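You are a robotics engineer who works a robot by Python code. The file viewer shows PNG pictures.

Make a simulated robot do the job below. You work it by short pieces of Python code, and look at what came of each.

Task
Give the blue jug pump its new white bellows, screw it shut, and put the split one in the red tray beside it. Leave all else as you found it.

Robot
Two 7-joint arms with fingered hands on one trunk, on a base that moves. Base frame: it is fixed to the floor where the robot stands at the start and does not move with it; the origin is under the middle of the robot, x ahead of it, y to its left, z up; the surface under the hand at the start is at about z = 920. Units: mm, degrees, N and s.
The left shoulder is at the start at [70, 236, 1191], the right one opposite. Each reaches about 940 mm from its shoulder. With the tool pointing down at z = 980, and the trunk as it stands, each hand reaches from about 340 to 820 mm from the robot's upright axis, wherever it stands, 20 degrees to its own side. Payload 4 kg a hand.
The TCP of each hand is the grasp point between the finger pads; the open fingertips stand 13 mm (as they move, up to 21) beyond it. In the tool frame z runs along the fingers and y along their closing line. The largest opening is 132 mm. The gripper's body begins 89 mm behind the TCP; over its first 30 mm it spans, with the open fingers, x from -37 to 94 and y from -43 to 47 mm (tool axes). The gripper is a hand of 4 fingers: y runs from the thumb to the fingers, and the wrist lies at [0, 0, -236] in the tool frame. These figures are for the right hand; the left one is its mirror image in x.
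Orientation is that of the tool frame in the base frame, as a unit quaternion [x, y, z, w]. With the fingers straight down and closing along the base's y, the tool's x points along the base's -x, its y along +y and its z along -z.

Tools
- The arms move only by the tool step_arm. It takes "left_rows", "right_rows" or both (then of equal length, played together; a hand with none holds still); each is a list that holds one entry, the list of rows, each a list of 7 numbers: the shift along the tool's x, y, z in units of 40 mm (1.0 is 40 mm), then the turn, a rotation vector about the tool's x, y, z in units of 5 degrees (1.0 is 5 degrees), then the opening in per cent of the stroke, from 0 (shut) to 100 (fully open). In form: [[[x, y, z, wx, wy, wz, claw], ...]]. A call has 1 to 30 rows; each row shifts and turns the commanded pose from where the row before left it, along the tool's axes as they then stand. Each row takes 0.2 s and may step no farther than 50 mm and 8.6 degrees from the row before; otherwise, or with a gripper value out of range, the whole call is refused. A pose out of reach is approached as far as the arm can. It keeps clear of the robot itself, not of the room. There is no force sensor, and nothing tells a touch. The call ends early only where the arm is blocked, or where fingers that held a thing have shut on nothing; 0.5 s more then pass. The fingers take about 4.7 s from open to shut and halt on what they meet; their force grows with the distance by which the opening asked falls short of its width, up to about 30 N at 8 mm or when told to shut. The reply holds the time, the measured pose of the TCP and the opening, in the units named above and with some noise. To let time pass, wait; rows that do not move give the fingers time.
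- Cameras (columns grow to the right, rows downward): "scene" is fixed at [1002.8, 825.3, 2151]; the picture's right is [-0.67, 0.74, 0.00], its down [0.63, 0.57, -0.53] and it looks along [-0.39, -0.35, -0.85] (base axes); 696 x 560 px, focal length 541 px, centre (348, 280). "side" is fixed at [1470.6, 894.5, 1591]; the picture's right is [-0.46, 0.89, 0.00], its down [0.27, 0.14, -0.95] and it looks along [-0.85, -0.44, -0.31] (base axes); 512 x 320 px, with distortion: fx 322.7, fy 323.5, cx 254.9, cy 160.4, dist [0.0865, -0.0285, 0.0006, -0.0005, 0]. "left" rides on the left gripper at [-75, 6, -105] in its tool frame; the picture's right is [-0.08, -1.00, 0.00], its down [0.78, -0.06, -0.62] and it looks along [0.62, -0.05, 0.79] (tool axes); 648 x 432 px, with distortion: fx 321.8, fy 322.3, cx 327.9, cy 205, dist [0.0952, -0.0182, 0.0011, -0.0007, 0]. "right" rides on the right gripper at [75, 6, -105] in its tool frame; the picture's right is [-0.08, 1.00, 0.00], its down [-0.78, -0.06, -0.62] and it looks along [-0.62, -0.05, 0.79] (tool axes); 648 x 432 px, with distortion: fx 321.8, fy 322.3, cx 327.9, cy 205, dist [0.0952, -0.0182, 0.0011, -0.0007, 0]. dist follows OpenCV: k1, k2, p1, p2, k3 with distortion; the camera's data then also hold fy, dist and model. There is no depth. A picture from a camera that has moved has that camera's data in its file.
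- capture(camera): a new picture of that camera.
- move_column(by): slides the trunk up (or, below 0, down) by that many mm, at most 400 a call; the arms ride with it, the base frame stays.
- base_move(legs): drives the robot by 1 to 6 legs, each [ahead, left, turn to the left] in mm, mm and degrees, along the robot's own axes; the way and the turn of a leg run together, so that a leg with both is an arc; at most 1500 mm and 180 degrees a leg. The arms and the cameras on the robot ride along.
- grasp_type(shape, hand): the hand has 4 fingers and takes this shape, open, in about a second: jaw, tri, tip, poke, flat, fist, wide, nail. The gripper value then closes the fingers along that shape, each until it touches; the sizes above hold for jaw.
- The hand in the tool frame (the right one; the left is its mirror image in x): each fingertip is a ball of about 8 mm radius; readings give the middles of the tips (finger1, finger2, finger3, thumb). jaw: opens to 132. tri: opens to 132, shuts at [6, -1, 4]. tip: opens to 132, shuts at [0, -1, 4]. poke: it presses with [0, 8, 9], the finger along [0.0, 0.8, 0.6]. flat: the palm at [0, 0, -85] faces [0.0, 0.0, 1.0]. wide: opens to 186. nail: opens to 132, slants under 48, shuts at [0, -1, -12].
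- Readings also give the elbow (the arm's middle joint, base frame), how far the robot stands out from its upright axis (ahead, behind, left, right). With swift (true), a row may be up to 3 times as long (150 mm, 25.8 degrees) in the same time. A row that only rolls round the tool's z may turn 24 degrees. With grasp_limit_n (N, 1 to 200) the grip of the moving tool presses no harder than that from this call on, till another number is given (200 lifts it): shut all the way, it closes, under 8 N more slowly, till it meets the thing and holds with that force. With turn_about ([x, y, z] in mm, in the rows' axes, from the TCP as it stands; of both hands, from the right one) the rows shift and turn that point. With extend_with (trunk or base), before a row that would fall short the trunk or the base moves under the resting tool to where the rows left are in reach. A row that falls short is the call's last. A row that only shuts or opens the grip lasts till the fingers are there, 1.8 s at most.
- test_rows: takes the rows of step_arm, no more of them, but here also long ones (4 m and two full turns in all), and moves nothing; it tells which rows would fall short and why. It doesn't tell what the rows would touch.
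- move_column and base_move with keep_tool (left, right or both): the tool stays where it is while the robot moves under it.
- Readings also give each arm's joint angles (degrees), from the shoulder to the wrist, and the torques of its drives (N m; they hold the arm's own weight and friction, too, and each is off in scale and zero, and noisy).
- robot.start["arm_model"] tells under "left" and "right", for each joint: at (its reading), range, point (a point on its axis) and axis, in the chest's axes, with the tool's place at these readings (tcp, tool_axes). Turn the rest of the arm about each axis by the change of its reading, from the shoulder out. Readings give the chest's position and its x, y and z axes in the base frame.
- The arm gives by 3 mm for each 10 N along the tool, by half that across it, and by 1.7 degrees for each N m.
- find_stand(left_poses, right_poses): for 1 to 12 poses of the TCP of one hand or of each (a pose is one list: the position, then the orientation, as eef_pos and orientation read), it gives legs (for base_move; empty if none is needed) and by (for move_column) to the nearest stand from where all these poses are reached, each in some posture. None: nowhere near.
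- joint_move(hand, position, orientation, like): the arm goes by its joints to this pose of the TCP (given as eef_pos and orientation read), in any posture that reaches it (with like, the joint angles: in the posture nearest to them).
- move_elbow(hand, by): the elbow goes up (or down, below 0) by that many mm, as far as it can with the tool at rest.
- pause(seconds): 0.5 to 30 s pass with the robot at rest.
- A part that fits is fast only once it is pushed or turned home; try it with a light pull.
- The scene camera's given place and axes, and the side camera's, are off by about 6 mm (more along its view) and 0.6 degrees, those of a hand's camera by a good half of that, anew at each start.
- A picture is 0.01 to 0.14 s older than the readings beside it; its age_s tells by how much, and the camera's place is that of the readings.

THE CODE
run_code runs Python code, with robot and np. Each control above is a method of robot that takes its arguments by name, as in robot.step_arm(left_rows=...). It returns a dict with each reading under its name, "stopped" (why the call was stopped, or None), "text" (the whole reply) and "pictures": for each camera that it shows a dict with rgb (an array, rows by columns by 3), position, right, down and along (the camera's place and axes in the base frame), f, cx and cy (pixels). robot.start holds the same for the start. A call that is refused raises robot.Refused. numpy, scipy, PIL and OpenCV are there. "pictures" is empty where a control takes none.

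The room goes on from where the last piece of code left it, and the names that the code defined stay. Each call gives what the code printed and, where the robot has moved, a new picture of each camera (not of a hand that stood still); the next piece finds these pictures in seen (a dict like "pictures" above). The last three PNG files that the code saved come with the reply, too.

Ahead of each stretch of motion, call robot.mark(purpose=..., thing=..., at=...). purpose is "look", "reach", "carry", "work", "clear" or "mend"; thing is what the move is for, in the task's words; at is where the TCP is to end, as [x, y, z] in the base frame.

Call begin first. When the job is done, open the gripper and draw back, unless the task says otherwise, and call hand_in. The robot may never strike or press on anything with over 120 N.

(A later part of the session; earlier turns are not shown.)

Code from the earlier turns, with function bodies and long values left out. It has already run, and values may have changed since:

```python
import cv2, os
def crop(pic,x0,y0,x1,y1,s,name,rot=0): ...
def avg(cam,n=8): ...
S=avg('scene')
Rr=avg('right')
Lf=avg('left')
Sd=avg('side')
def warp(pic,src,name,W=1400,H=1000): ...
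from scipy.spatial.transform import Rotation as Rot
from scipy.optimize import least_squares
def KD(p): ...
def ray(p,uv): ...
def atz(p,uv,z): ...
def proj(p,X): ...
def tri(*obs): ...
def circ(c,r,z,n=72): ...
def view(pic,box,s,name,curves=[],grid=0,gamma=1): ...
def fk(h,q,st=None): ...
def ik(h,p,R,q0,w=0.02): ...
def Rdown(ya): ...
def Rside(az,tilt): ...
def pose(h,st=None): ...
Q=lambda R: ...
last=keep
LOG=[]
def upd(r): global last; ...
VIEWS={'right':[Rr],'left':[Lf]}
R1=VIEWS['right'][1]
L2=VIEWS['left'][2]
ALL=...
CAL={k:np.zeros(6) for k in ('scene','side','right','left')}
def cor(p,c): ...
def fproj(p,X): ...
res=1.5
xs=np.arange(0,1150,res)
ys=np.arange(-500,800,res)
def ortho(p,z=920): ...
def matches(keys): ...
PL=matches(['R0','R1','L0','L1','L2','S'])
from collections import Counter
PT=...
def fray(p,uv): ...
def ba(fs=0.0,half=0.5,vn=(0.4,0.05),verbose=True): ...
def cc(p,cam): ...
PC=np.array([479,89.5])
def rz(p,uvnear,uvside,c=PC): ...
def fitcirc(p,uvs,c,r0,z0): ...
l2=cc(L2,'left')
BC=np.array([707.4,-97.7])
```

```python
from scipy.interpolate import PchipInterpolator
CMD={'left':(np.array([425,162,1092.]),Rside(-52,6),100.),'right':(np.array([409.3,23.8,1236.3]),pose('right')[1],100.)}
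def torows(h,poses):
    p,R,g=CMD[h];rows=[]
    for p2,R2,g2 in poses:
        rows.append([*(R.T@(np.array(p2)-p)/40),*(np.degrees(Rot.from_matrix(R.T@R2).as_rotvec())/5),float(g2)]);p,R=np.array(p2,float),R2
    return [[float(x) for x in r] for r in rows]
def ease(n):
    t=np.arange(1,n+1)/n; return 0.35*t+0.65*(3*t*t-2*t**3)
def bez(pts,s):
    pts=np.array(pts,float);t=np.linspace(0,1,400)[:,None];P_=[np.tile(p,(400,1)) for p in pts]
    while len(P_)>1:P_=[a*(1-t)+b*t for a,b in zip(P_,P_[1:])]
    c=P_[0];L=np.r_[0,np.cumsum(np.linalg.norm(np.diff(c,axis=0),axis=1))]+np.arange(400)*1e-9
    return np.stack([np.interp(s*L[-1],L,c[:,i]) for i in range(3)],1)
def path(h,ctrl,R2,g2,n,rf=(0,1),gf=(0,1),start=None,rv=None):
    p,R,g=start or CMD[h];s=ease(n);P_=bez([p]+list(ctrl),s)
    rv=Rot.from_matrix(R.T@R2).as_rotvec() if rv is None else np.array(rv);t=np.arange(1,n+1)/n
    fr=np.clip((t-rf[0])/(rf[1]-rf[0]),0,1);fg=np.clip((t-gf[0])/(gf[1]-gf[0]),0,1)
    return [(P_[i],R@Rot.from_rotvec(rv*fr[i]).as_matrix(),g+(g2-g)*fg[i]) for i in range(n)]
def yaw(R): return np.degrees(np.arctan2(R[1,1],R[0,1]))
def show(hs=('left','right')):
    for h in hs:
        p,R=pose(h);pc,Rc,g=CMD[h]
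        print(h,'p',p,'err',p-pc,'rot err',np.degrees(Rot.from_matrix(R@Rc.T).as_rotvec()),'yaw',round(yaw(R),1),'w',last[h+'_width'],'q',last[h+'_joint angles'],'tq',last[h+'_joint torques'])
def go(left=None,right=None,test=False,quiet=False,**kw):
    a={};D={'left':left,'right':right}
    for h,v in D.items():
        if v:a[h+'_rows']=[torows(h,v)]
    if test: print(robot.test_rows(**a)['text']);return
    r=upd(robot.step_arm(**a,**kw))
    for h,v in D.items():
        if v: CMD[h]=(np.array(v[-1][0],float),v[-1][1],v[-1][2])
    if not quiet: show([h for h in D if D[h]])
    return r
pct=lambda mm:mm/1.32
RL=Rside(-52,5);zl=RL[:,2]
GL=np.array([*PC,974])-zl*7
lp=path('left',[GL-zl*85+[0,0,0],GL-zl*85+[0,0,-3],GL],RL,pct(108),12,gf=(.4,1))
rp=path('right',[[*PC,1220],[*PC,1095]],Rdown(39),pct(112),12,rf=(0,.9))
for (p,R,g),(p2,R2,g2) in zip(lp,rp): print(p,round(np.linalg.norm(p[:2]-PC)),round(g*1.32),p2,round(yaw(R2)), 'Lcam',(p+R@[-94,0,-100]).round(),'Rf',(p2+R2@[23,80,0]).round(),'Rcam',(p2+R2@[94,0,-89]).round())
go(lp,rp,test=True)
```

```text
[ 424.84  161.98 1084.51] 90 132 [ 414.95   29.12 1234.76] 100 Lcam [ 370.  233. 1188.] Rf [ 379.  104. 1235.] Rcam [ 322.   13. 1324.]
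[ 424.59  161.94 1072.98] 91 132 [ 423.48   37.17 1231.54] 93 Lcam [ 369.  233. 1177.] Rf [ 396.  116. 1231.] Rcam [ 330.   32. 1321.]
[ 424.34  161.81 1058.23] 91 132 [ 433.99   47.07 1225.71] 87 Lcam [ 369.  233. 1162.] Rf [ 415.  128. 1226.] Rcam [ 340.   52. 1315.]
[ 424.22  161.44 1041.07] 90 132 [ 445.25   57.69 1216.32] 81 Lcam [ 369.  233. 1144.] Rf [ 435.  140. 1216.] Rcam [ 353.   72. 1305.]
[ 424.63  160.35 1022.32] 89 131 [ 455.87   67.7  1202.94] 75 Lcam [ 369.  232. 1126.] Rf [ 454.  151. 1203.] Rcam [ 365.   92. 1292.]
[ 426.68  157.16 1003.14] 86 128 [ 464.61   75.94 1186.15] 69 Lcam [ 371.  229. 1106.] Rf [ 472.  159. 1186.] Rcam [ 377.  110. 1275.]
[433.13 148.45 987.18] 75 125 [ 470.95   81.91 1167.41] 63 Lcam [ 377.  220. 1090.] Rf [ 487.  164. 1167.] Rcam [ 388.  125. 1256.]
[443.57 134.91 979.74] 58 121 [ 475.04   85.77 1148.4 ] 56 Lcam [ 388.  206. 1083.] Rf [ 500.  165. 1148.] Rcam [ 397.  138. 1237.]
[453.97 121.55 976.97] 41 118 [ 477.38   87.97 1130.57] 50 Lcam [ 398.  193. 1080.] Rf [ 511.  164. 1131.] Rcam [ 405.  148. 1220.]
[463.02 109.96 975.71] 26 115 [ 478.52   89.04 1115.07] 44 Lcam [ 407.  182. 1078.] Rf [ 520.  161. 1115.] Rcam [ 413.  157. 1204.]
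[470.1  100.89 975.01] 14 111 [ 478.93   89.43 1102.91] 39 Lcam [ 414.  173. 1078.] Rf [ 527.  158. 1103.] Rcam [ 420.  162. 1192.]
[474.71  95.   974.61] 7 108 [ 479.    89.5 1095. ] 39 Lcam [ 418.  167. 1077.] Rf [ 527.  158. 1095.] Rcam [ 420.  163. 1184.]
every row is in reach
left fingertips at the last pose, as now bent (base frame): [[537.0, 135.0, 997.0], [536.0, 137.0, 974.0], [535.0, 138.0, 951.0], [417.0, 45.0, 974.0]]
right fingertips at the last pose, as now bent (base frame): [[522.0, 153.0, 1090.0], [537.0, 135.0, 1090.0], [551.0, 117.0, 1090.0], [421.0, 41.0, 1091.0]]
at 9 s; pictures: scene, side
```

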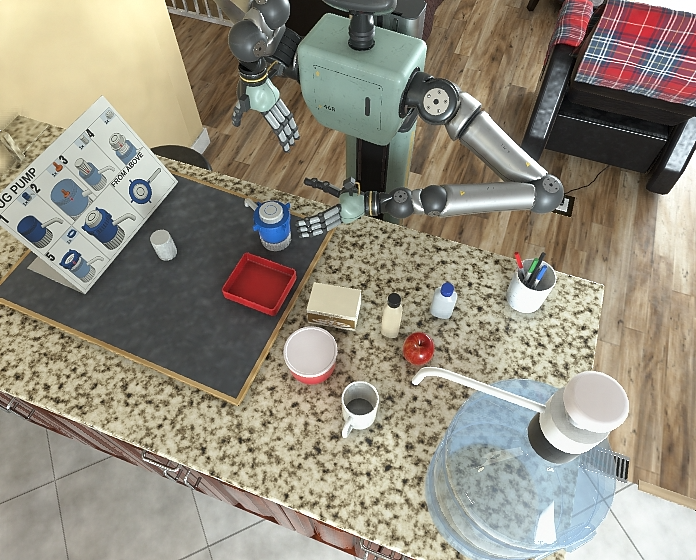

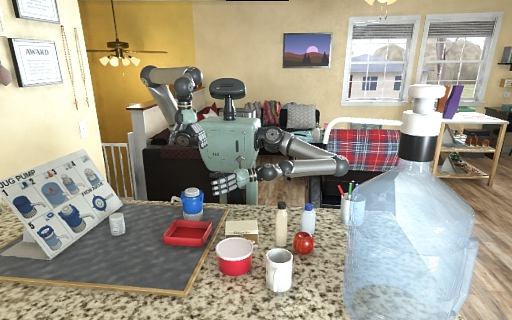

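```python
lp=path('left',[GL-zl*80+[0,0,10],GL-zl*80+[0,0,-3],GL-zl*40],RL,pct(120),9,gf=(.4,1))
rp=path('right',[[*PC,1220],[*PC,1110]],Rdown(39),pct(120),9)
robot.mark(purpose='reach',thing='blue jug pump (left hand to its body, right hand to its screw ring)',at=GL.round(1).tolist())
r=go(lp,rp)
print(r['text'])
ALL['R2']=('right',avg('right',4));ALL['L3']=('left',avg('left',4))
```

```text
left p [450.7 124.8 978.5] err [ 0.53 -1.6   0.4 ] rot err [-0.02 -0.03 -0.15] yaw 37.8 w 120.2 q [31.4, 59.2, -58.8, 128.9, -7.5, 2.5, 145.1] tq [15.43, 7.03, 9.34, 6.43, 2.11, 0.86, -0.06]
right p [ 479.1   88.2 1110. ] err [ 0.1 -1.3  0. ] rot err [-0.    0.   -0.08] yaw 38.9 w 118.6 q [138.7, 14.2, -114.1, 99.1, -72.3, 44.6, 148.8] tq [13.9, 3.08, 5.57, -5.42, -0.02, -0.06, -0.04]
time: 11.8
left_eef_pos: [450.7, 124.8, 978.5]
left_orientation: [0.324, 0.662, -0.297, 0.607]
left_width: 120.2
left_shape: jaw
left_fingertips: [[-22.5, 68.5, 5.8], [-0.5, 68.1, 4.5], [23.8, 68.6, 5.0], [0.0, -70.3, 3.8]]
left_joint angles: [31.4, 59.2, -58.8, 128.9, -7.5, 2.5, 145.1]
left_joint torques: [15.43, 7.03, 9.34, 6.43, 2.11, 0.86, -0.06]
left_elbow: [38.9, 551.7, 1030.2]
right_eef_pos: [479.1, 88.2, 1110.0]
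right_orientation: [0.431, 0.902, 0.0, 0.0]
right_width: 118.6
right_shape: jaw
right_fingertips: [[22.9, 67.2, 4.3], [0.0, 68.3, 4.0], [-22.3, 67.5, 5.2], [-0.5, -70.2, 4.1]]
right_joint angles: [138.7, 14.2, -114.1, 99.1, -72.3, 44.6, 148.8]
right_joint torques: [13.9, 3.08, 5.57, -5.42, -0.02, -0.06, -0.04]
right_elbow: [374.1, -198.3, 1443.9]
left joints allow a turn about the tool's z of: [320.0, -30.0]
right joints allow a turn about the tool's z of: [20.0, -340.0]
trunk travel left (down, up): [-671.0, 269.0]
robot x, y, heading: [0.3, 0.5, 15.9]
stands out: [570.0, 288.0, 598.0, 361.0]
chest position: [2.5, 1.2, 1191.2]
chest axes: [[0.9616, 0.2745, -0.0029], [-0.2745, 0.9616, -0.0009], [0.0026, 0.0017, 1.0]]
at 12 s; pictures: scene, right, left, side
```

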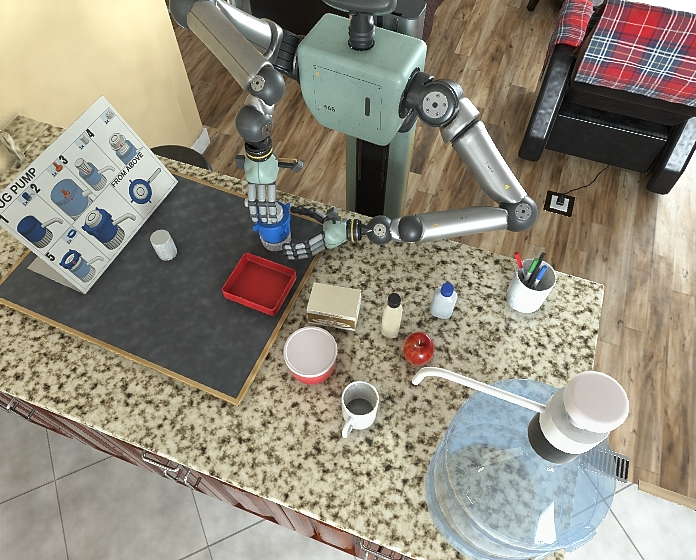

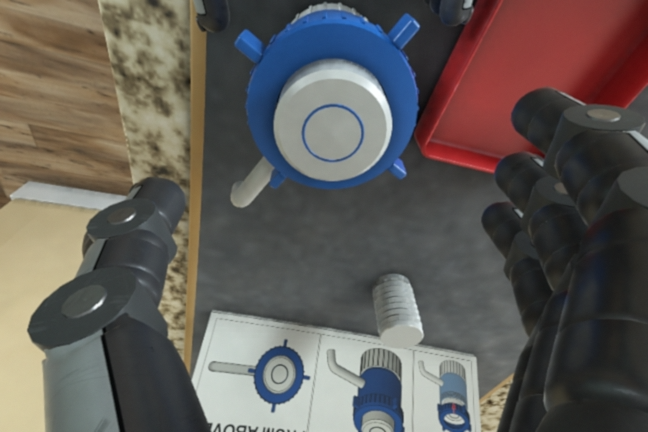

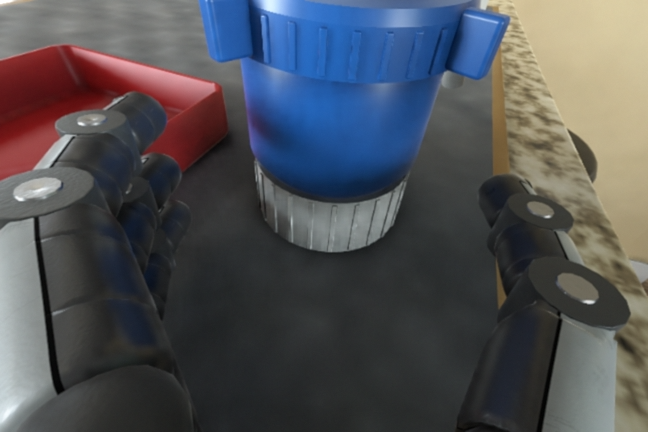

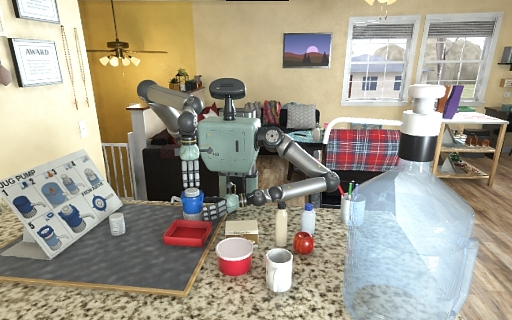

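```python
def sph(p,c,r=8):
    d=c-p['position'];d/=np.linalg.norm(d);a=np.cross(d,[0.3,0.2,1]);a/=np.linalg.norm(a);b=np.cross(d,a);t=np.linspace(0,2*np.pi,40)[:,None]
    return c+r*(a*np.cos(t)+b*np.sin(t))
def tips(h):
    p,R=pose(h);return [p+R@np.array(t) for t in last[h+'_fingertips']]
r2=cc(ALL['R2'][1],'right');l3=cc(ALL['L3'][1],'left')
view(r2,(100,0,600,360),3,'a.png',curves=[circ(PC,45.3,1041),circ(PC,15,1058.7),circ(BC,25,1003.3)]+[sph(r2,t) for t in tips('right')+tips('left')],gamma=.7)
view(l3,(80,0,580,280),3,'b.png',curves=[circ(PC,46,1022),circ(PC,41,932.5),circ(PC,42,972)]+[sph(l3,t) for t in tips('left')],gamma=.7)
view(r2,(220,0,440,220),5,'c.png',grid=10)
```

```text
at 12 s; pictures: a.png, b.png, c.png
```

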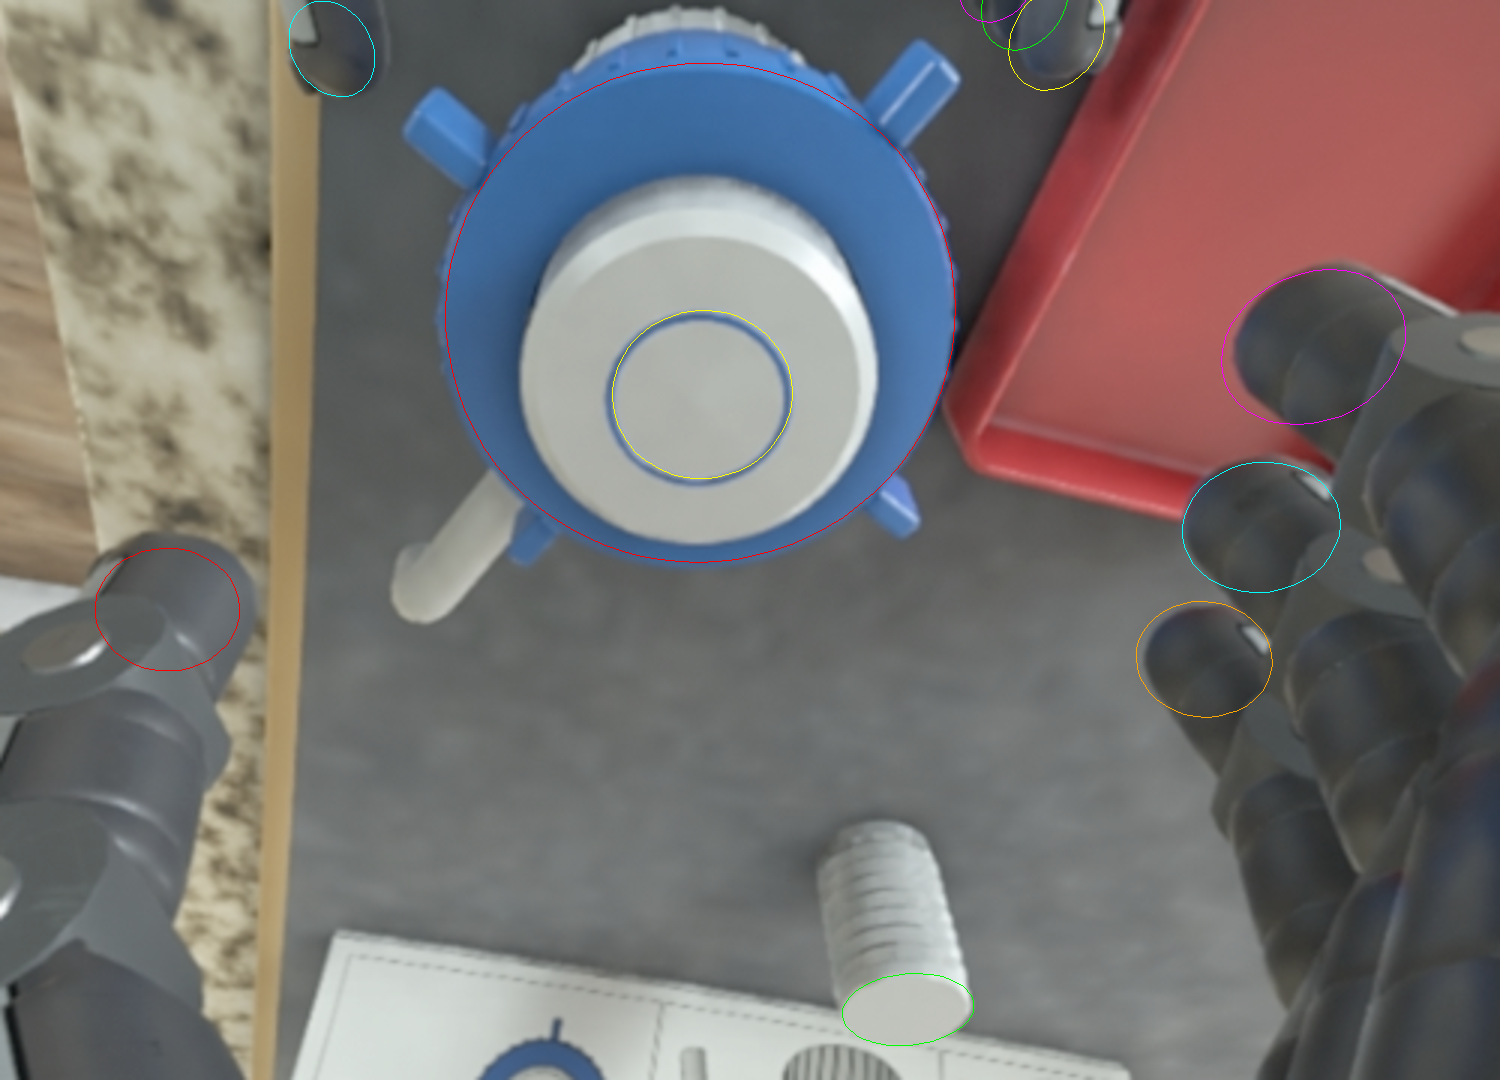

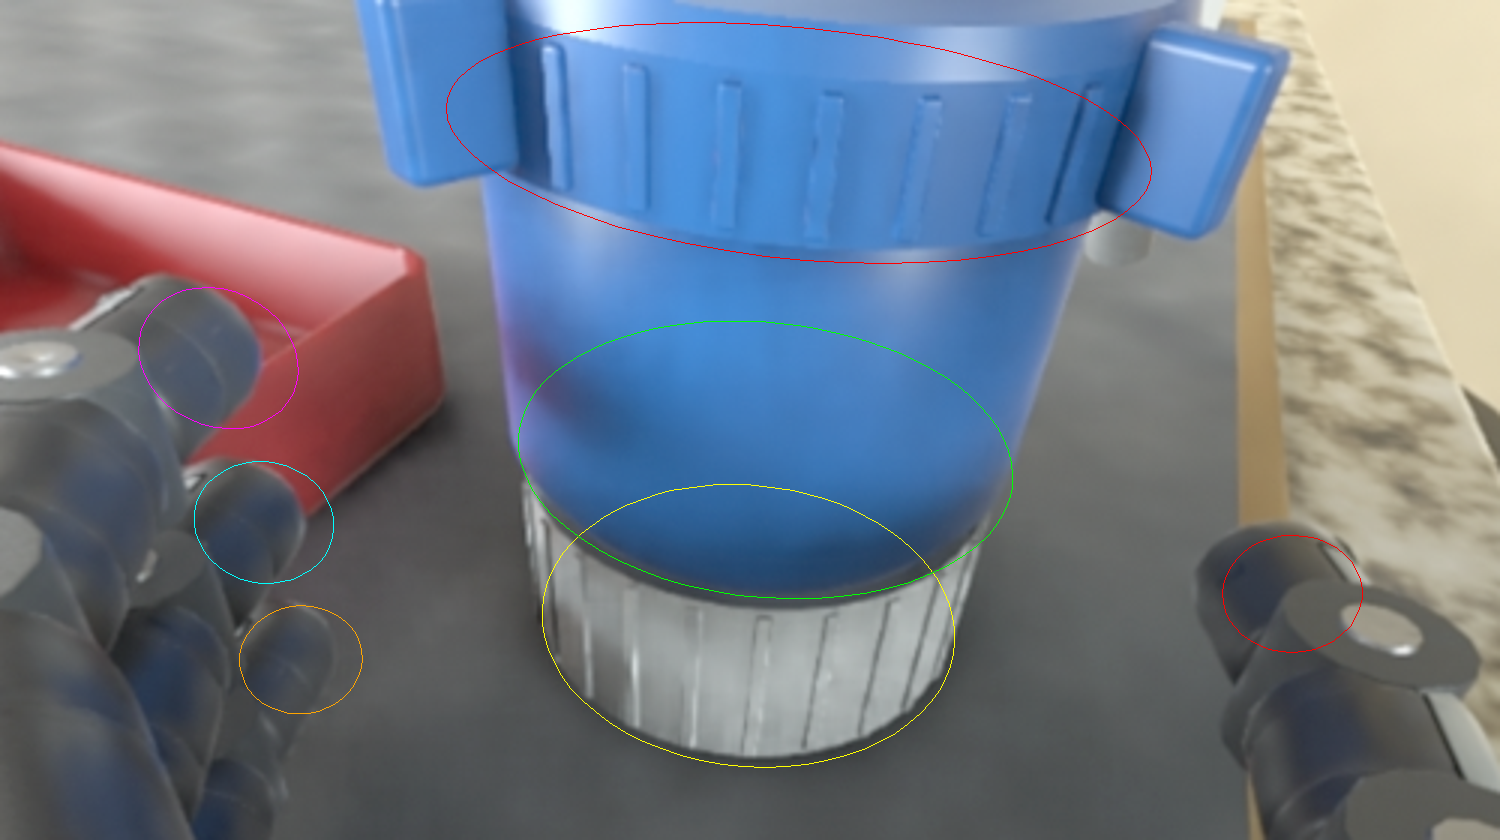

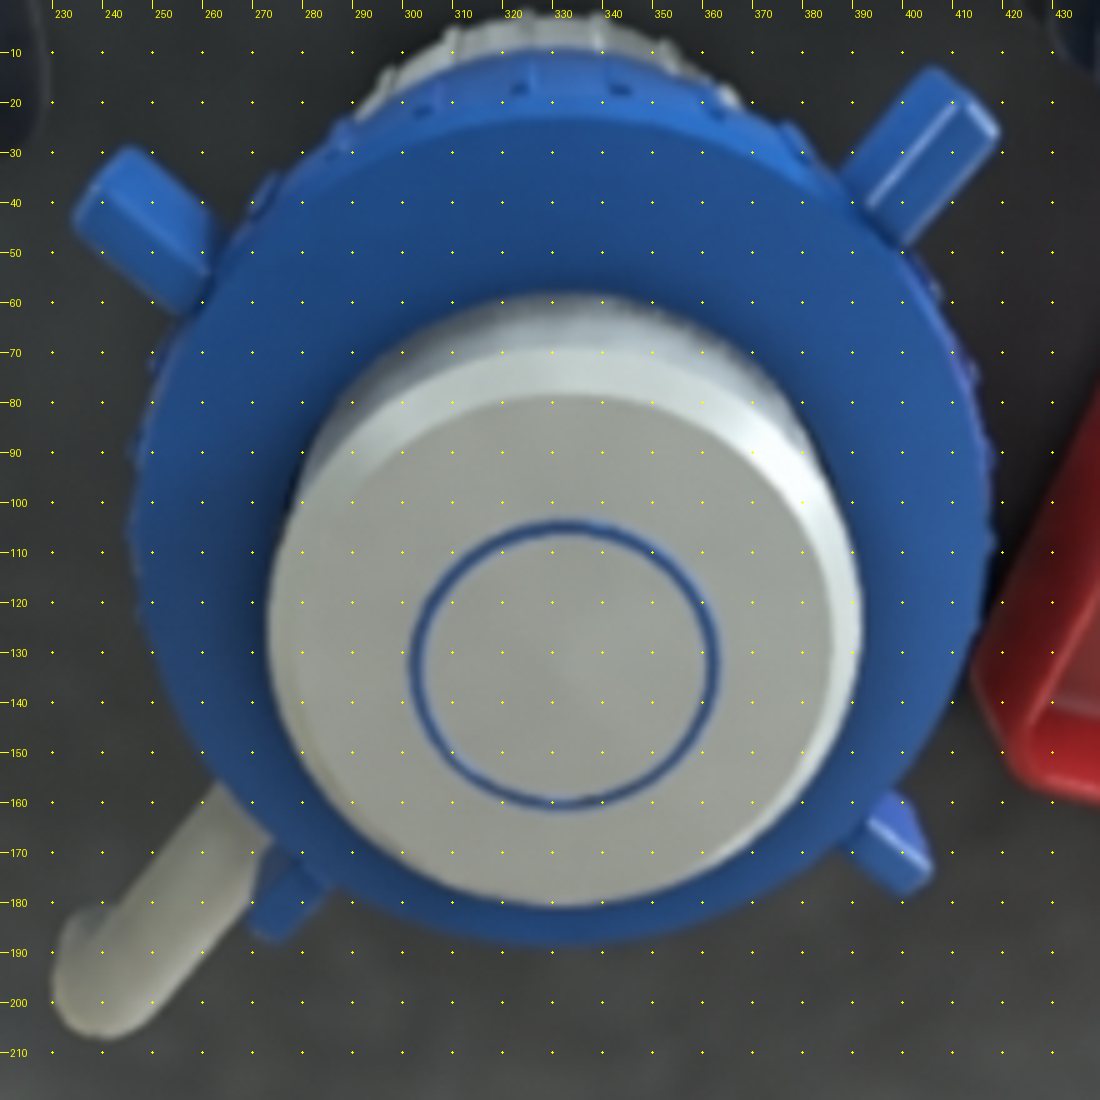

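```python
import inspect
KN=[]
for t,d in zip(tips('right'),[(13,-4),(4,-3),(7,2),(6,-6)]): KN.append(('R2',t,proj(r2,t)[0]+np.array(d)/3))
for t,d in zip(tips('left'),[(-36,-12),(-30,-3),(-29,0),(-18,-5)]): KN.append(('L3',t,proj(l3,t)[0]+np.array(d)/3))
PT['button']['R2']=(332.3,133.3);PT['lugA']['R2']=(237.5,41);PT['lugD']['R2']=(415,23.5);PT['lugC']['R2']=(402.5,175.5);PT['lugB']['R2']=(272.5,185);PT['bellows']['R2']=(402,336.3);PT['card1']['R2']=(211.5,309.5)
def ba(half=0.5,vn=(0.4,0.05)):
    names=list(CAL);keys=[k for k in ALL if ALL[k][0] in('left','right')]
    sh=lambda uv:np.array(uv,float)+half
    ks=list(ALL)
    pi=np.array([i for i,o in enumerate(PL) for k in o]);pk=np.array([ks.index(k) for o in PL for k in o]);pd=np.array([fray(ALL[k][1],sh(uv)) for o in PL for k,uv in o.items()])
    pt={n:{k:fray(ALL[k][1],sh(uv)) for k,uv in o.items()} for n,o in PT.items()}
    kn=[(k,X,fray(ALL[k][1],sh(uv))) for k,X,uv in KN]
    out={};X0={n:tri(*[(ALL[k][1],uv) for k,uv in o.items()])[0] for n,o in PT.items()}
    def f(x):
        C={n:x[6*i:6*i+6] for i,n in enumerate(names)};zc=920+x[24];V={k:x[25+6*i:31+6*i] for i,k in enumerate(keys)}
        cam={}
        for k,(n,p) in ALL.items():
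            q=cor(p,C[n]+(V[k]*np.repeat(vn,3) if k in V else 0));cam[k]=(q['position'],np.stack([q['right'],q['down'],q['along']],1),q['f'])
        r=[C[n]/((5,5,8,.5,.5,.5) if n in('scene','side') else (2.5,2.5,4.5,.3,.3,.3)) for n in names]+[[x[24]/2],x[25:]]
        c=np.array([cam[k][0] for k in ks])[pk];A=np.array([cam[k][1] for k in ks])[pk];f_=np.array([cam[k][2] for k in ks])[pk]
        d=np.einsum('nij,nj->ni',A,pd);t=(zc-c[:,2])/d[:,2];Ps=c[:,:2]+t[:,None]*d[:,:2]
        if 'w' not in W_: W_['w']=1/np.hypot(0.6*t/f_/abs(d[:,2]),0.6)
        w=W_['w'];m=np.stack([np.bincount(pi,Ps[:,a]*w*w)/np.bincount(pi,w*w) for a in (0,1)],1)
        r.append(((Ps-m[pi])*w[:,None]).ravel())
        for k,X,d in kn:
            c,A,f_=cam[k];d=A@d;r.append((X-c-d*(d@(X-c)))/1.3)
        for n,o in pt.items():
            A_=np.zeros((3,3));b=np.zeros(3);L=[]
            for k,d in o.items():
                c,A,f_=cam[k];d=A@d;w=f_/np.linalg.norm(X0[n]-ALL[k][1]['position'])/(1.5 if n.startswith('lug') else 0.7);M=(np.eye(3)-np.outer(d,d));A_+=M*w*w;b+=M@c*w*w;L.append((M*w,c))
            X=np.linalg.solve(A_,b);out[n]=(X,[round(float(np.linalg.norm(M@(X-c))),1) for M,c in L])
            r+=[M@(X-c) for M,c in L]
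        return np.concatenate(r)
    W_={}
    s=least_squares(f,np.zeros(25+6*len(keys)),loss='soft_l1')
    f(s.x);sd=np.sqrt(np.diag(np.linalg.inv(s.jac.T@s.jac)))
    for i,n in enumerate(names): CAL[n]=s.x[6*i:6*i+6];print(n,CAL[n],sd[6*i:6*i+6])
    print('zc',920+s.x[24],'cost',s.cost)
    for n in out: print(n,*out[n])
    return out
o=ba()
```

```text
scene [-1.16 -1.1  13.4  -0.2   0.08  0.31] [3.4  3.56 3.52 0.14 0.13 0.1 ]
side [ 0.74  0.24 -2.47 -0.    0.05  0.14] [4.65 4.57 6.6  0.2  0.2  0.3 ]
right [-4.36 -2.55  7.4   0.09  0.12  0.53] [0.74 0.73 0.89 0.09 0.11 0.1 ]
left [-0.12 -0.48  1.08  0.14 -0.5   0.05] [0.8  0.76 0.92 0.14 0.13 0.12]
zc 919.2782520004438 cost 20.945607140723503
button [ 478.07   88.44 1058.34] [0.6, 1.1, 0.6, 0.6, 0.2, 0.1]
bellows [ 706.43  -98.15 1002.87] [0.2, 0.0, 0.4, 0.3, 0.5, 0.5]
lugA [ 420.78   94.16 1039.18] [0.4, 0.2, 0.5, 0.3, 0.2, 0.2]
lugB [ 472.57   30.32 1038.86] [0.3, 0.4, 0.4, 0.2, 0.3]
lugC [ 535.73   82.34 1039.76] [0.4, 0.1, 0.4, 0.2, 0.2]
lugD [ 484.31  145.81 1039.  ] [0.4, 0.3, 0.3]
matc [336.63 180.55 930.87] [0.2, 0.2, 0.1, 0.6]
card1 [ 527.35 -275.08  934.05] [0.0, 0.7, 0.4, 0.8, 0.2, 0.7]
card2 [ 930.32 -150.35  935.8 ] [0.4, 0.7, 0.3, 1.4, 1.0]
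at 12 s; pictures: none, as the robot has not moved
```

```python
PC=np.array([478.0,88.3]);BC=np.array([706.4,-98.2])
for h,k in(('right','R2'),('left','L3')):
    p,R=pose(h);print(h,R.T@(ALL[k][1]['position']-p))
for h in CMD:
    CMD[h]=(CMD[h][0]+[0.2,-1.2,0.1],CMD[h][1],CMD[h][2])
GL=np.array([*PC,975])-zl*3.5
lp=path('left',[GL],RL,pct(102),6)
rp=path('right',[[*PC,1036]],Rdown(39),pct(108),6)
robot.mark(purpose='reach',thing='blue jug pump (body and screw ring)',at=[*PC,1036])
r=go(lp,rp)
```

```text
right [  75.05    6.23 -105.5 ]
left [ -74.95    7.31 -105.43]
left p [475.5  91.6 975.5] err [-0.35  0.55  0.19] rot err [-0.09  0.01 -0.08] yaw 37.9 w 101.4 q [33.9, 51.2, -59.9, 125.4, -10.0, -1.9, 144.0] tq [16.46, 5.48, 9.5, 6.97, 2.16, 0.82, -0.03]
right p [ 478.8   86.7 1035.6] err [ 0.8 -1.6 -0.4] rot err [-0.   -0.   -0.08] yaw 38.9 w 107.6 q [131.5, 15.5, -115.0, 104.7, -67.4, 35.1, 154.4] tq [14.41, 2.59, 6.11, -4.51, 0.04, -0.05, -0.03]
at 13 s; pictures: scene, right, left, side
```

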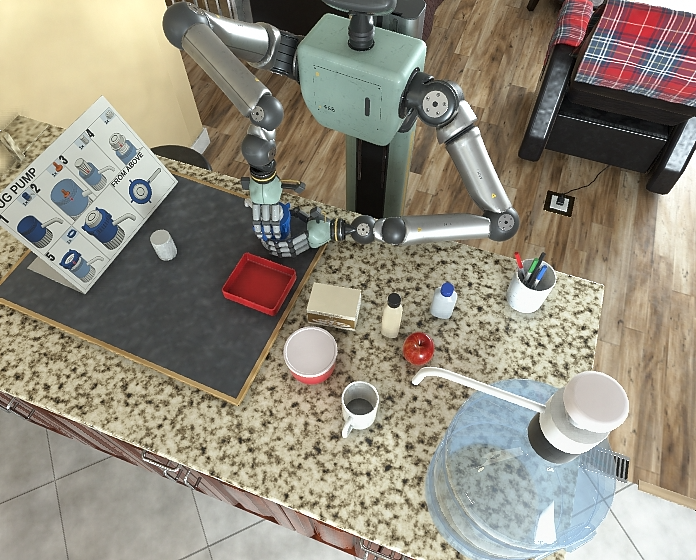

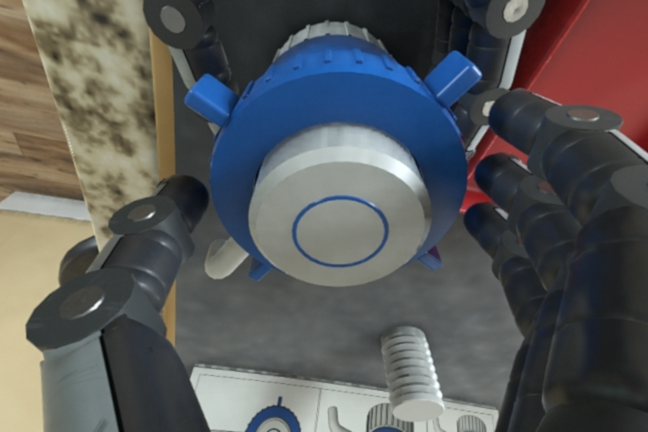

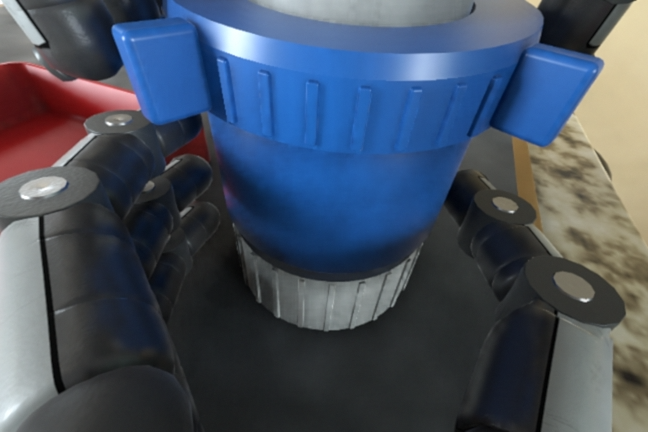

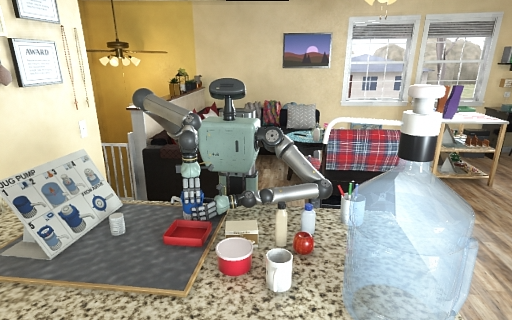

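```python
OFF={'right':np.array([75,6,-105.]),'left':np.array([-75,6,-105.])}
def camtcp(h,pic=None):
    pic=pic or robot.capture(camera=h)['pictures'][h]
    return pic['position']-pose(h)[1]@OFF[h]
for h in CMD: print(h,camtcp(h),pose(h)[0],CMD[h][0],fk(h,last[h+'_joint angles'])[0])
R3=avg('right',4);L4=avg('left',4);r3=cc(R3,'right');l4=cc(L4,'left')
view(r3,(130,0,560,320),3,'a.png',curves=[circ(PC,45.3,1040.7),circ(PC,15,1058.3)]+[sph(r3,t) for t in tips('right')],gamma=.7)
view(l4,(20,0,640,350),2.4,'b.png',curves=[circ(PC,46,1023),circ(PC,45.3,1040.7),circ(PC,41,932.5)]+[sph(l4,t) for t in tips('left')+tips('right')],gamma=.7)
```

```text
left [475.93  91.82 975.16] [475.5  91.6 975.5] [475.85  91.05 975.31] [473.13  90.21 977.49]
right [ 478.75   87.58 1036.  ] [ 478.8   86.7 1035.6] [ 478.    88.3 1036. ] [ 475.84   84.91 1037.77]
at 13 s; pictures: a.png, b.png
```

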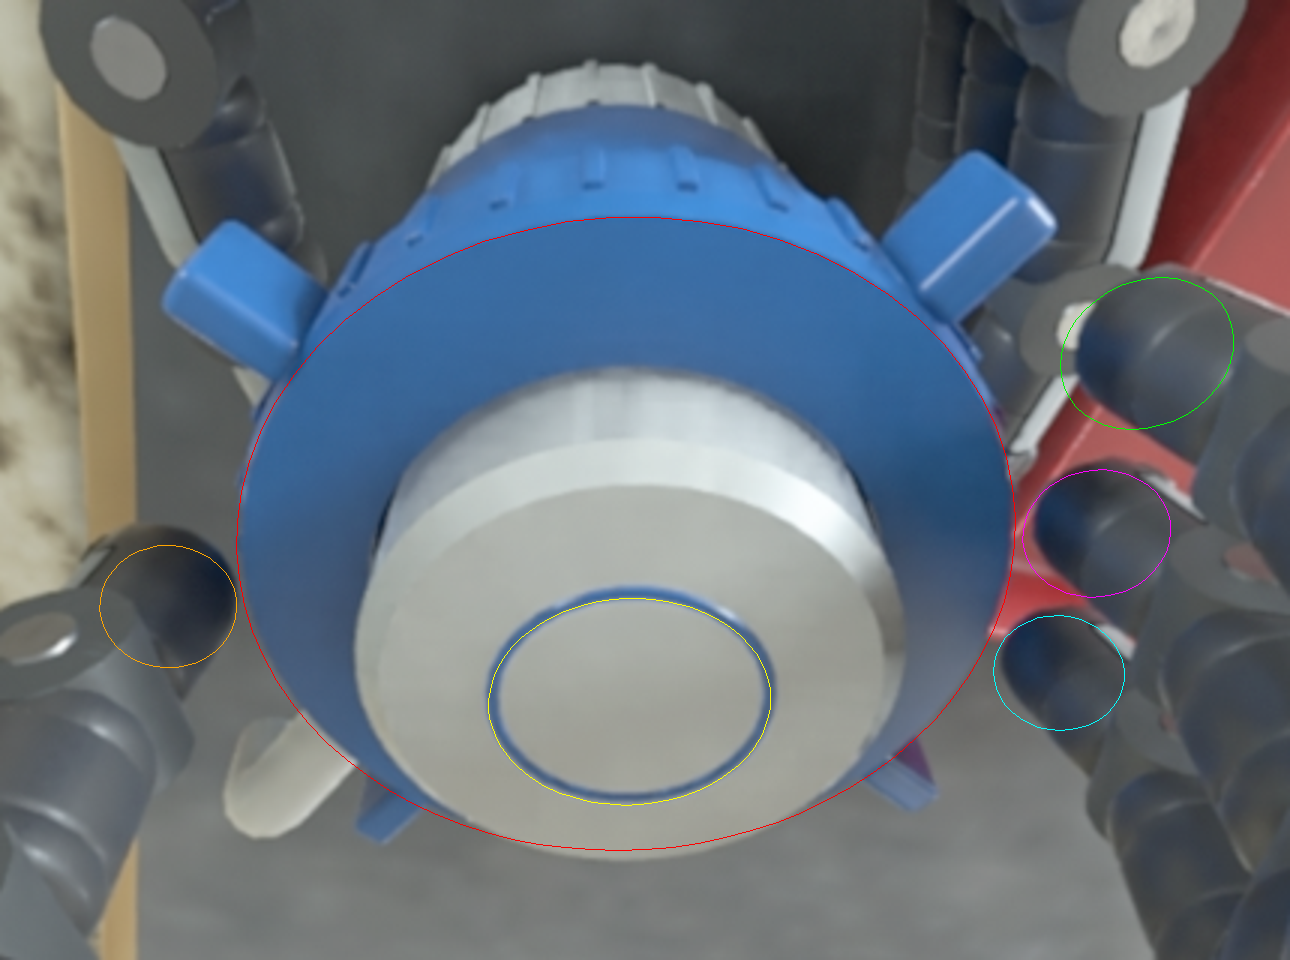

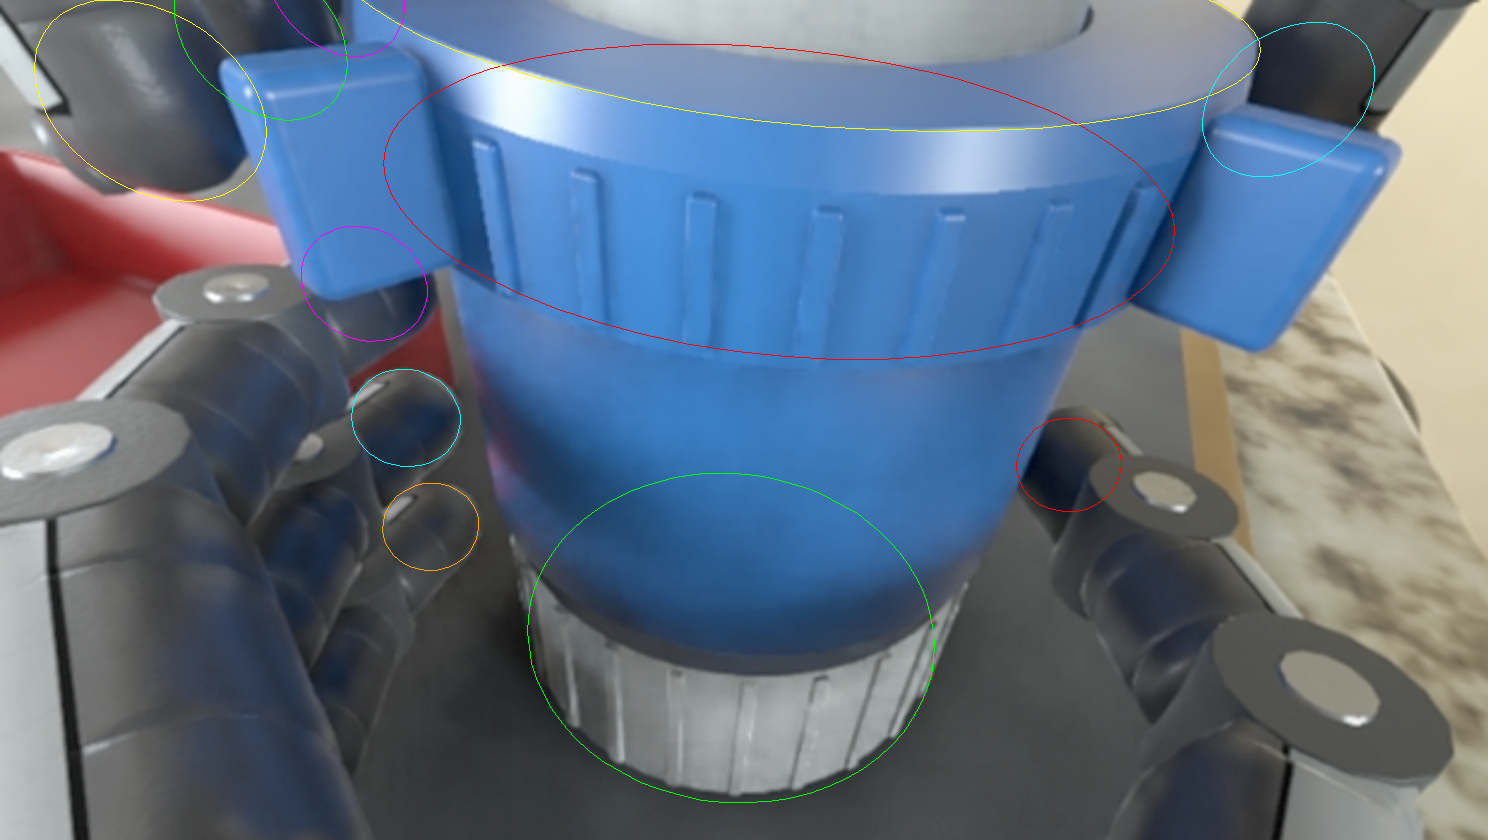

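```python
def hold(h,g,n=1): return [(CMD[h][0],CMD[h][1],g)]*n
r=go(hold('left',0),hold('right',0))
print(last['left_fingertips'],last['right_fingertips'])
for h in CMD: print(h,camtcp(h))
```

```text
left p [475.7  90.8 975.3] err [-0.15 -0.25 -0.01] rot err [0.23 0.12 0.03] yaw 38.0 w 73.3 q [33.9, 51.3, -59.9, 125.5, -10.0, -2.1, 143.9] tq [19.38, 4.83, 11.32, 8.2, 2.95, 1.53, 0.08]
right p [ 478.7   87.  1035.9] err [ 0.7 -1.3 -0.1] rot err [-0.    0.26 -0.18] yaw 38.8 w 80.5 q [131.5, 15.5, -114.9, 104.6, -67.5, 35.3, 154.4] tq [14.56, 2.39, 5.53, -4.84, -0.38, -0.07, -0.12]
[[-22.9, 45.5, 5.0], [0.0, 44.2, 5.8], [22.7, 43.8, 5.1], [-0.1, -46.5, 2.9]] [[23.3, 46.4, 5.0], [-0.1, 52.2, 5.1], [-22.7, 46.7, 4.9], [-0.3, -54.1, 3.0]]
left [475.72  94.   972.49]
right [ 479.27   88.39 1037.42]
at 16 s; pictures: scene, right, left, side
```

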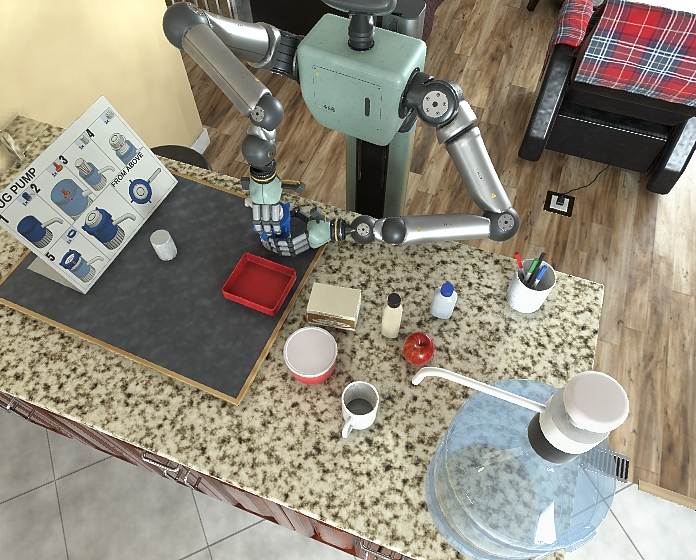

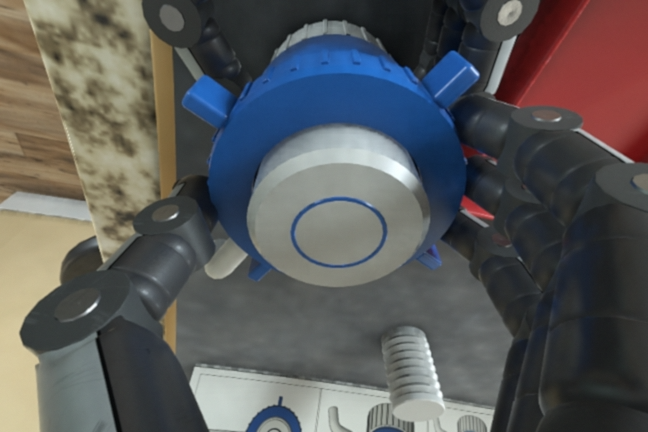

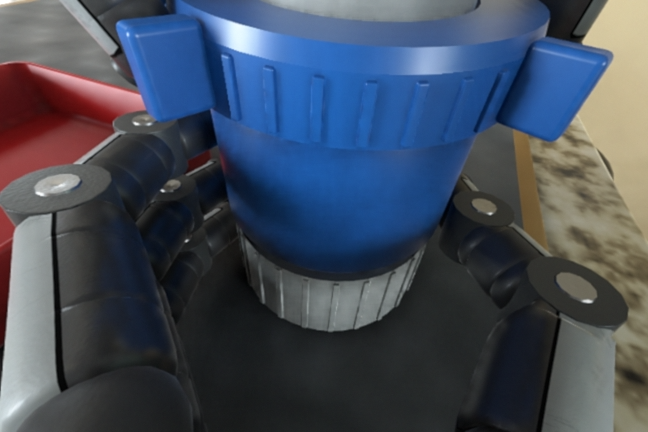

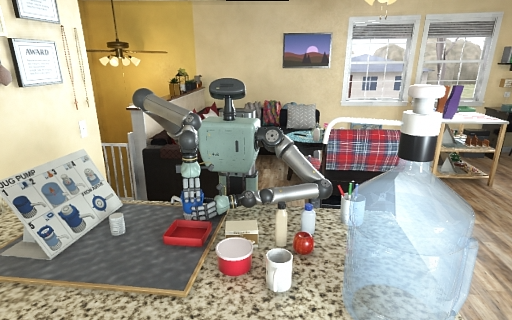

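```python
CAMR={'right':np.array([[-0.08,1,0],[-0.78,-0.06,-0.62],[-0.62,-0.05,0.79]]).T}
def Amat(p):
    A=np.stack([p['right'],p['down'],p['along']],1);U,_,Vt=np.linalg.svd(A);return U@Vt
CAMR['right']=Rot.from_matrix([Rot.from_quat(LOG[i]['right_orientation']).as_matrix().T@Amat(p) for i,p in [(0,R1),(2,ALL['R2'][1]),(3,R3)]]).mean().as_matrix()
CAMR['left']=Rot.from_matrix([Rot.from_quat(LOG[i]['left_orientation']).as_matrix().T@Amat(p) for i,p in [(0,ALL['L1'][1]),(1,L2),(2,ALL['L3'][1]),(3,L4)]]).mean().as_matrix()
def campose(h,pic=None):
    pic=pic or robot.capture(camera=h)['pictures'][h]
    R=Amat(pic)@CAMR[h].T;return pic['position']-R@OFF[h],R
def flex(hs=('left','right')):
    for h in hs:
        p,R=campose(h);print('  cam',h,p,'minus cmd',p-CMD[h][0],'rot',np.degrees(Rot.from_matrix(R@CMD[h][1].T).as_rotvec()))
flex()
R4=avg('right',4);L5=avg('left',4);r3=cc(R4,'right');l4=cc(L5,'left')
view(r3,(130,0,560,320),3,'a.png',curves=[circ(PC,45.3,1040.7),circ(PC,15,1058.3)]+[sph(r3,t) for t in tips('right')],gamma=.7)
view(l4,(20,0,640,350),2.4,'b.png',curves=[circ(PC,46,1023),circ(PC,45.3,1040.7),circ(PC,41,932.5)]+[sph(l4,t) for t in tips('left')+tips('right')],gamma=.7)
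```

```text
cam left [475.87  93.76 972.82] minus cmd [ 0.02  2.72 -2.48] rot [ 0.13 -0.08 -0.06]
  cam right [ 479.48   88.43 1037.48] minus cmd [1.48 0.13 1.48] rot [-0.01  0.18 -0.11]
at 16 s; pictures: a.png, b.png
```

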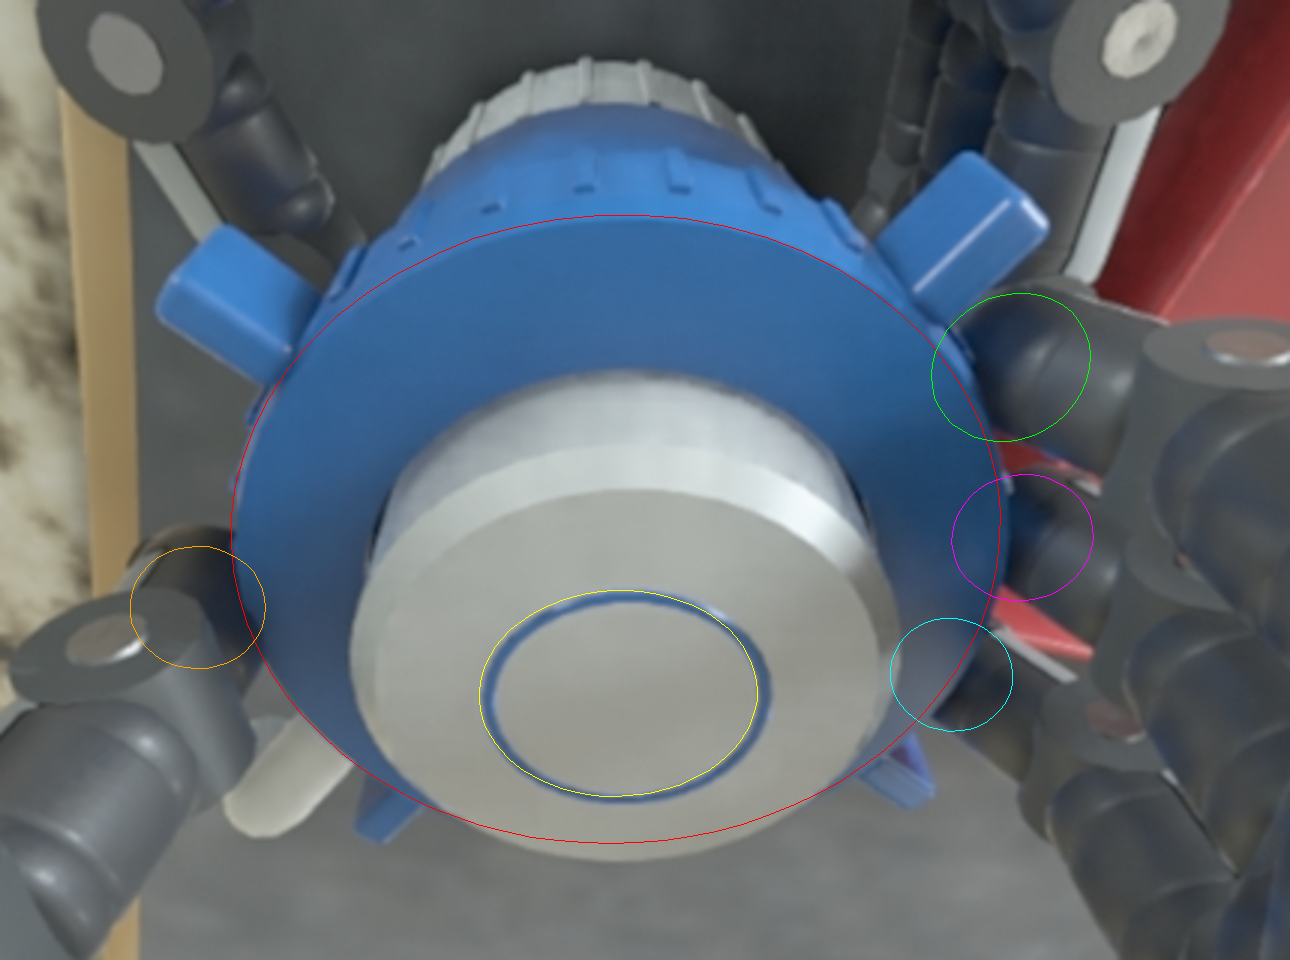

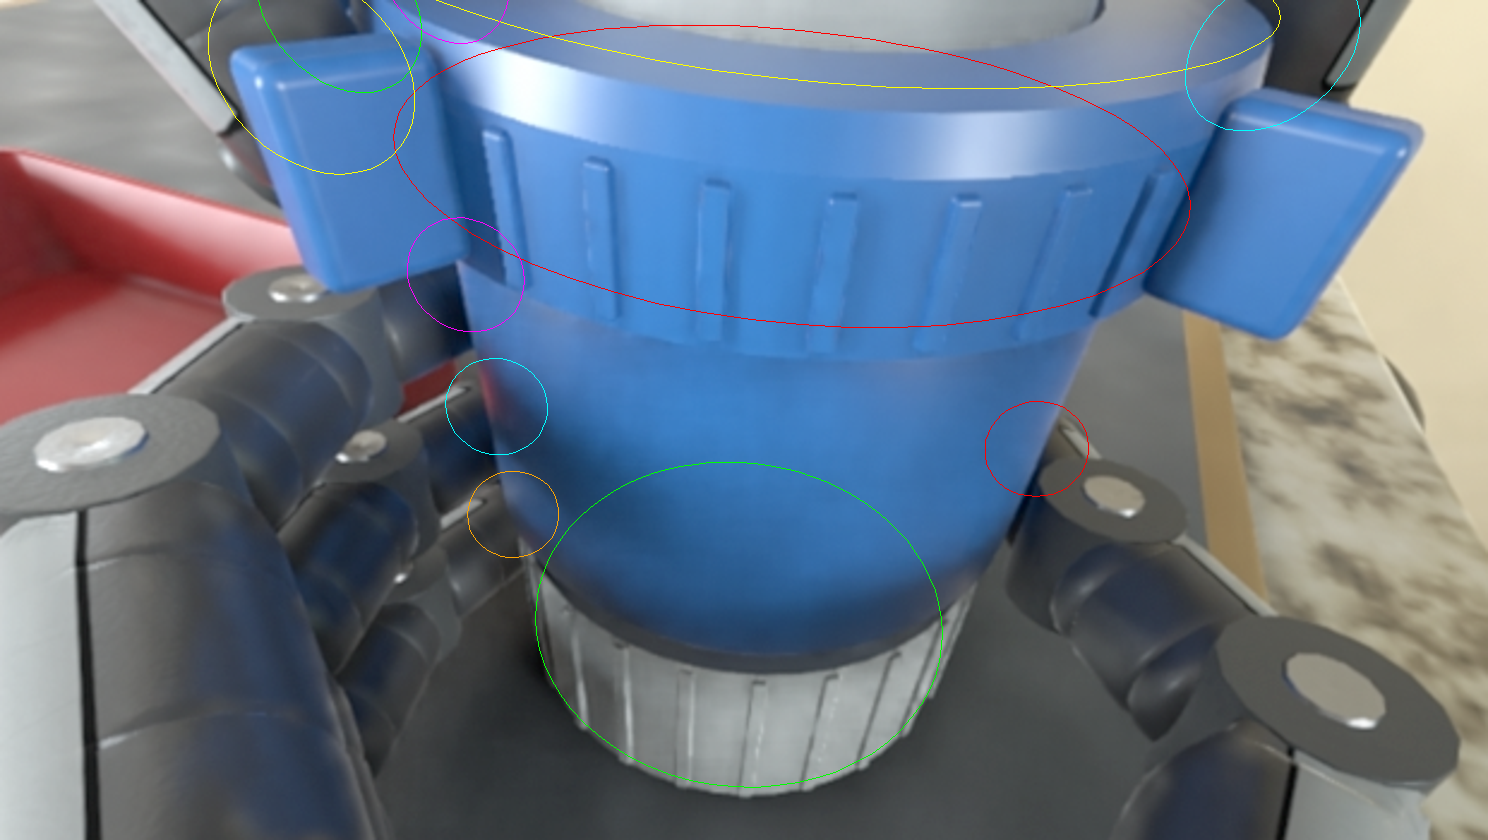

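```python
YAW=39.
def twist(deg,dz,n,g=0,prof=None):
    p,R,_=CMD['right'];s=ease(n) if prof is None else np.array(prof)
    return [(p+[0,0,dz*x],Rot.from_euler('z',deg*x,degrees=True).as_matrix()@R,g) for x in s]
robot.mark(purpose='work',thing="jug pump's screw ring (unscrew)",at=[*PC,1039])
r=go(right=twist(45,0.5,6));YAW+=45
show(['left']);flex();print(last['right_fingertips'])
```

```text
right p [ 477.1   88.4 1036.3] err [-0.9  0.1 -0.2] rot err [0.01 0.11 0.16] yaw 84.2 w 80.4 q [135.8, 13.5, -120.6, 105.5, -60.3, 37.9, 111.8] tq [12.56, 2.12, 4.44, -4.94, -0.24, -0.1, -0.12]
left p [474.9  92.3 976.8] err [-0.95  1.25  1.49] rot err [0.2  0.04 0.21] yaw 38.2 w 73.3 q [33.8, 51.3, -59.9, 125.4, -10.0, -1.9, 143.9] tq [20.34, 3.36, 11.91, 8.64, 3.4, 1.95, 0.01]
  cam left [475.74  94.23 972.84] minus cmd [-0.11  3.18 -2.47] rot [ 0.1  -0.04 -0.05]
  cam right [ 479.02   88.21 1037.86] minus cmd [ 1.02 -0.09  1.36] rot [0.02 0.03 0.06]
[[23.3, 46.4, 5.0], [-0.1, 52.2, 5.1], [-22.7, 46.7, 4.9], [-0.3, -54.1, 3.0]]
at 18 s; pictures: scene, right, side
```

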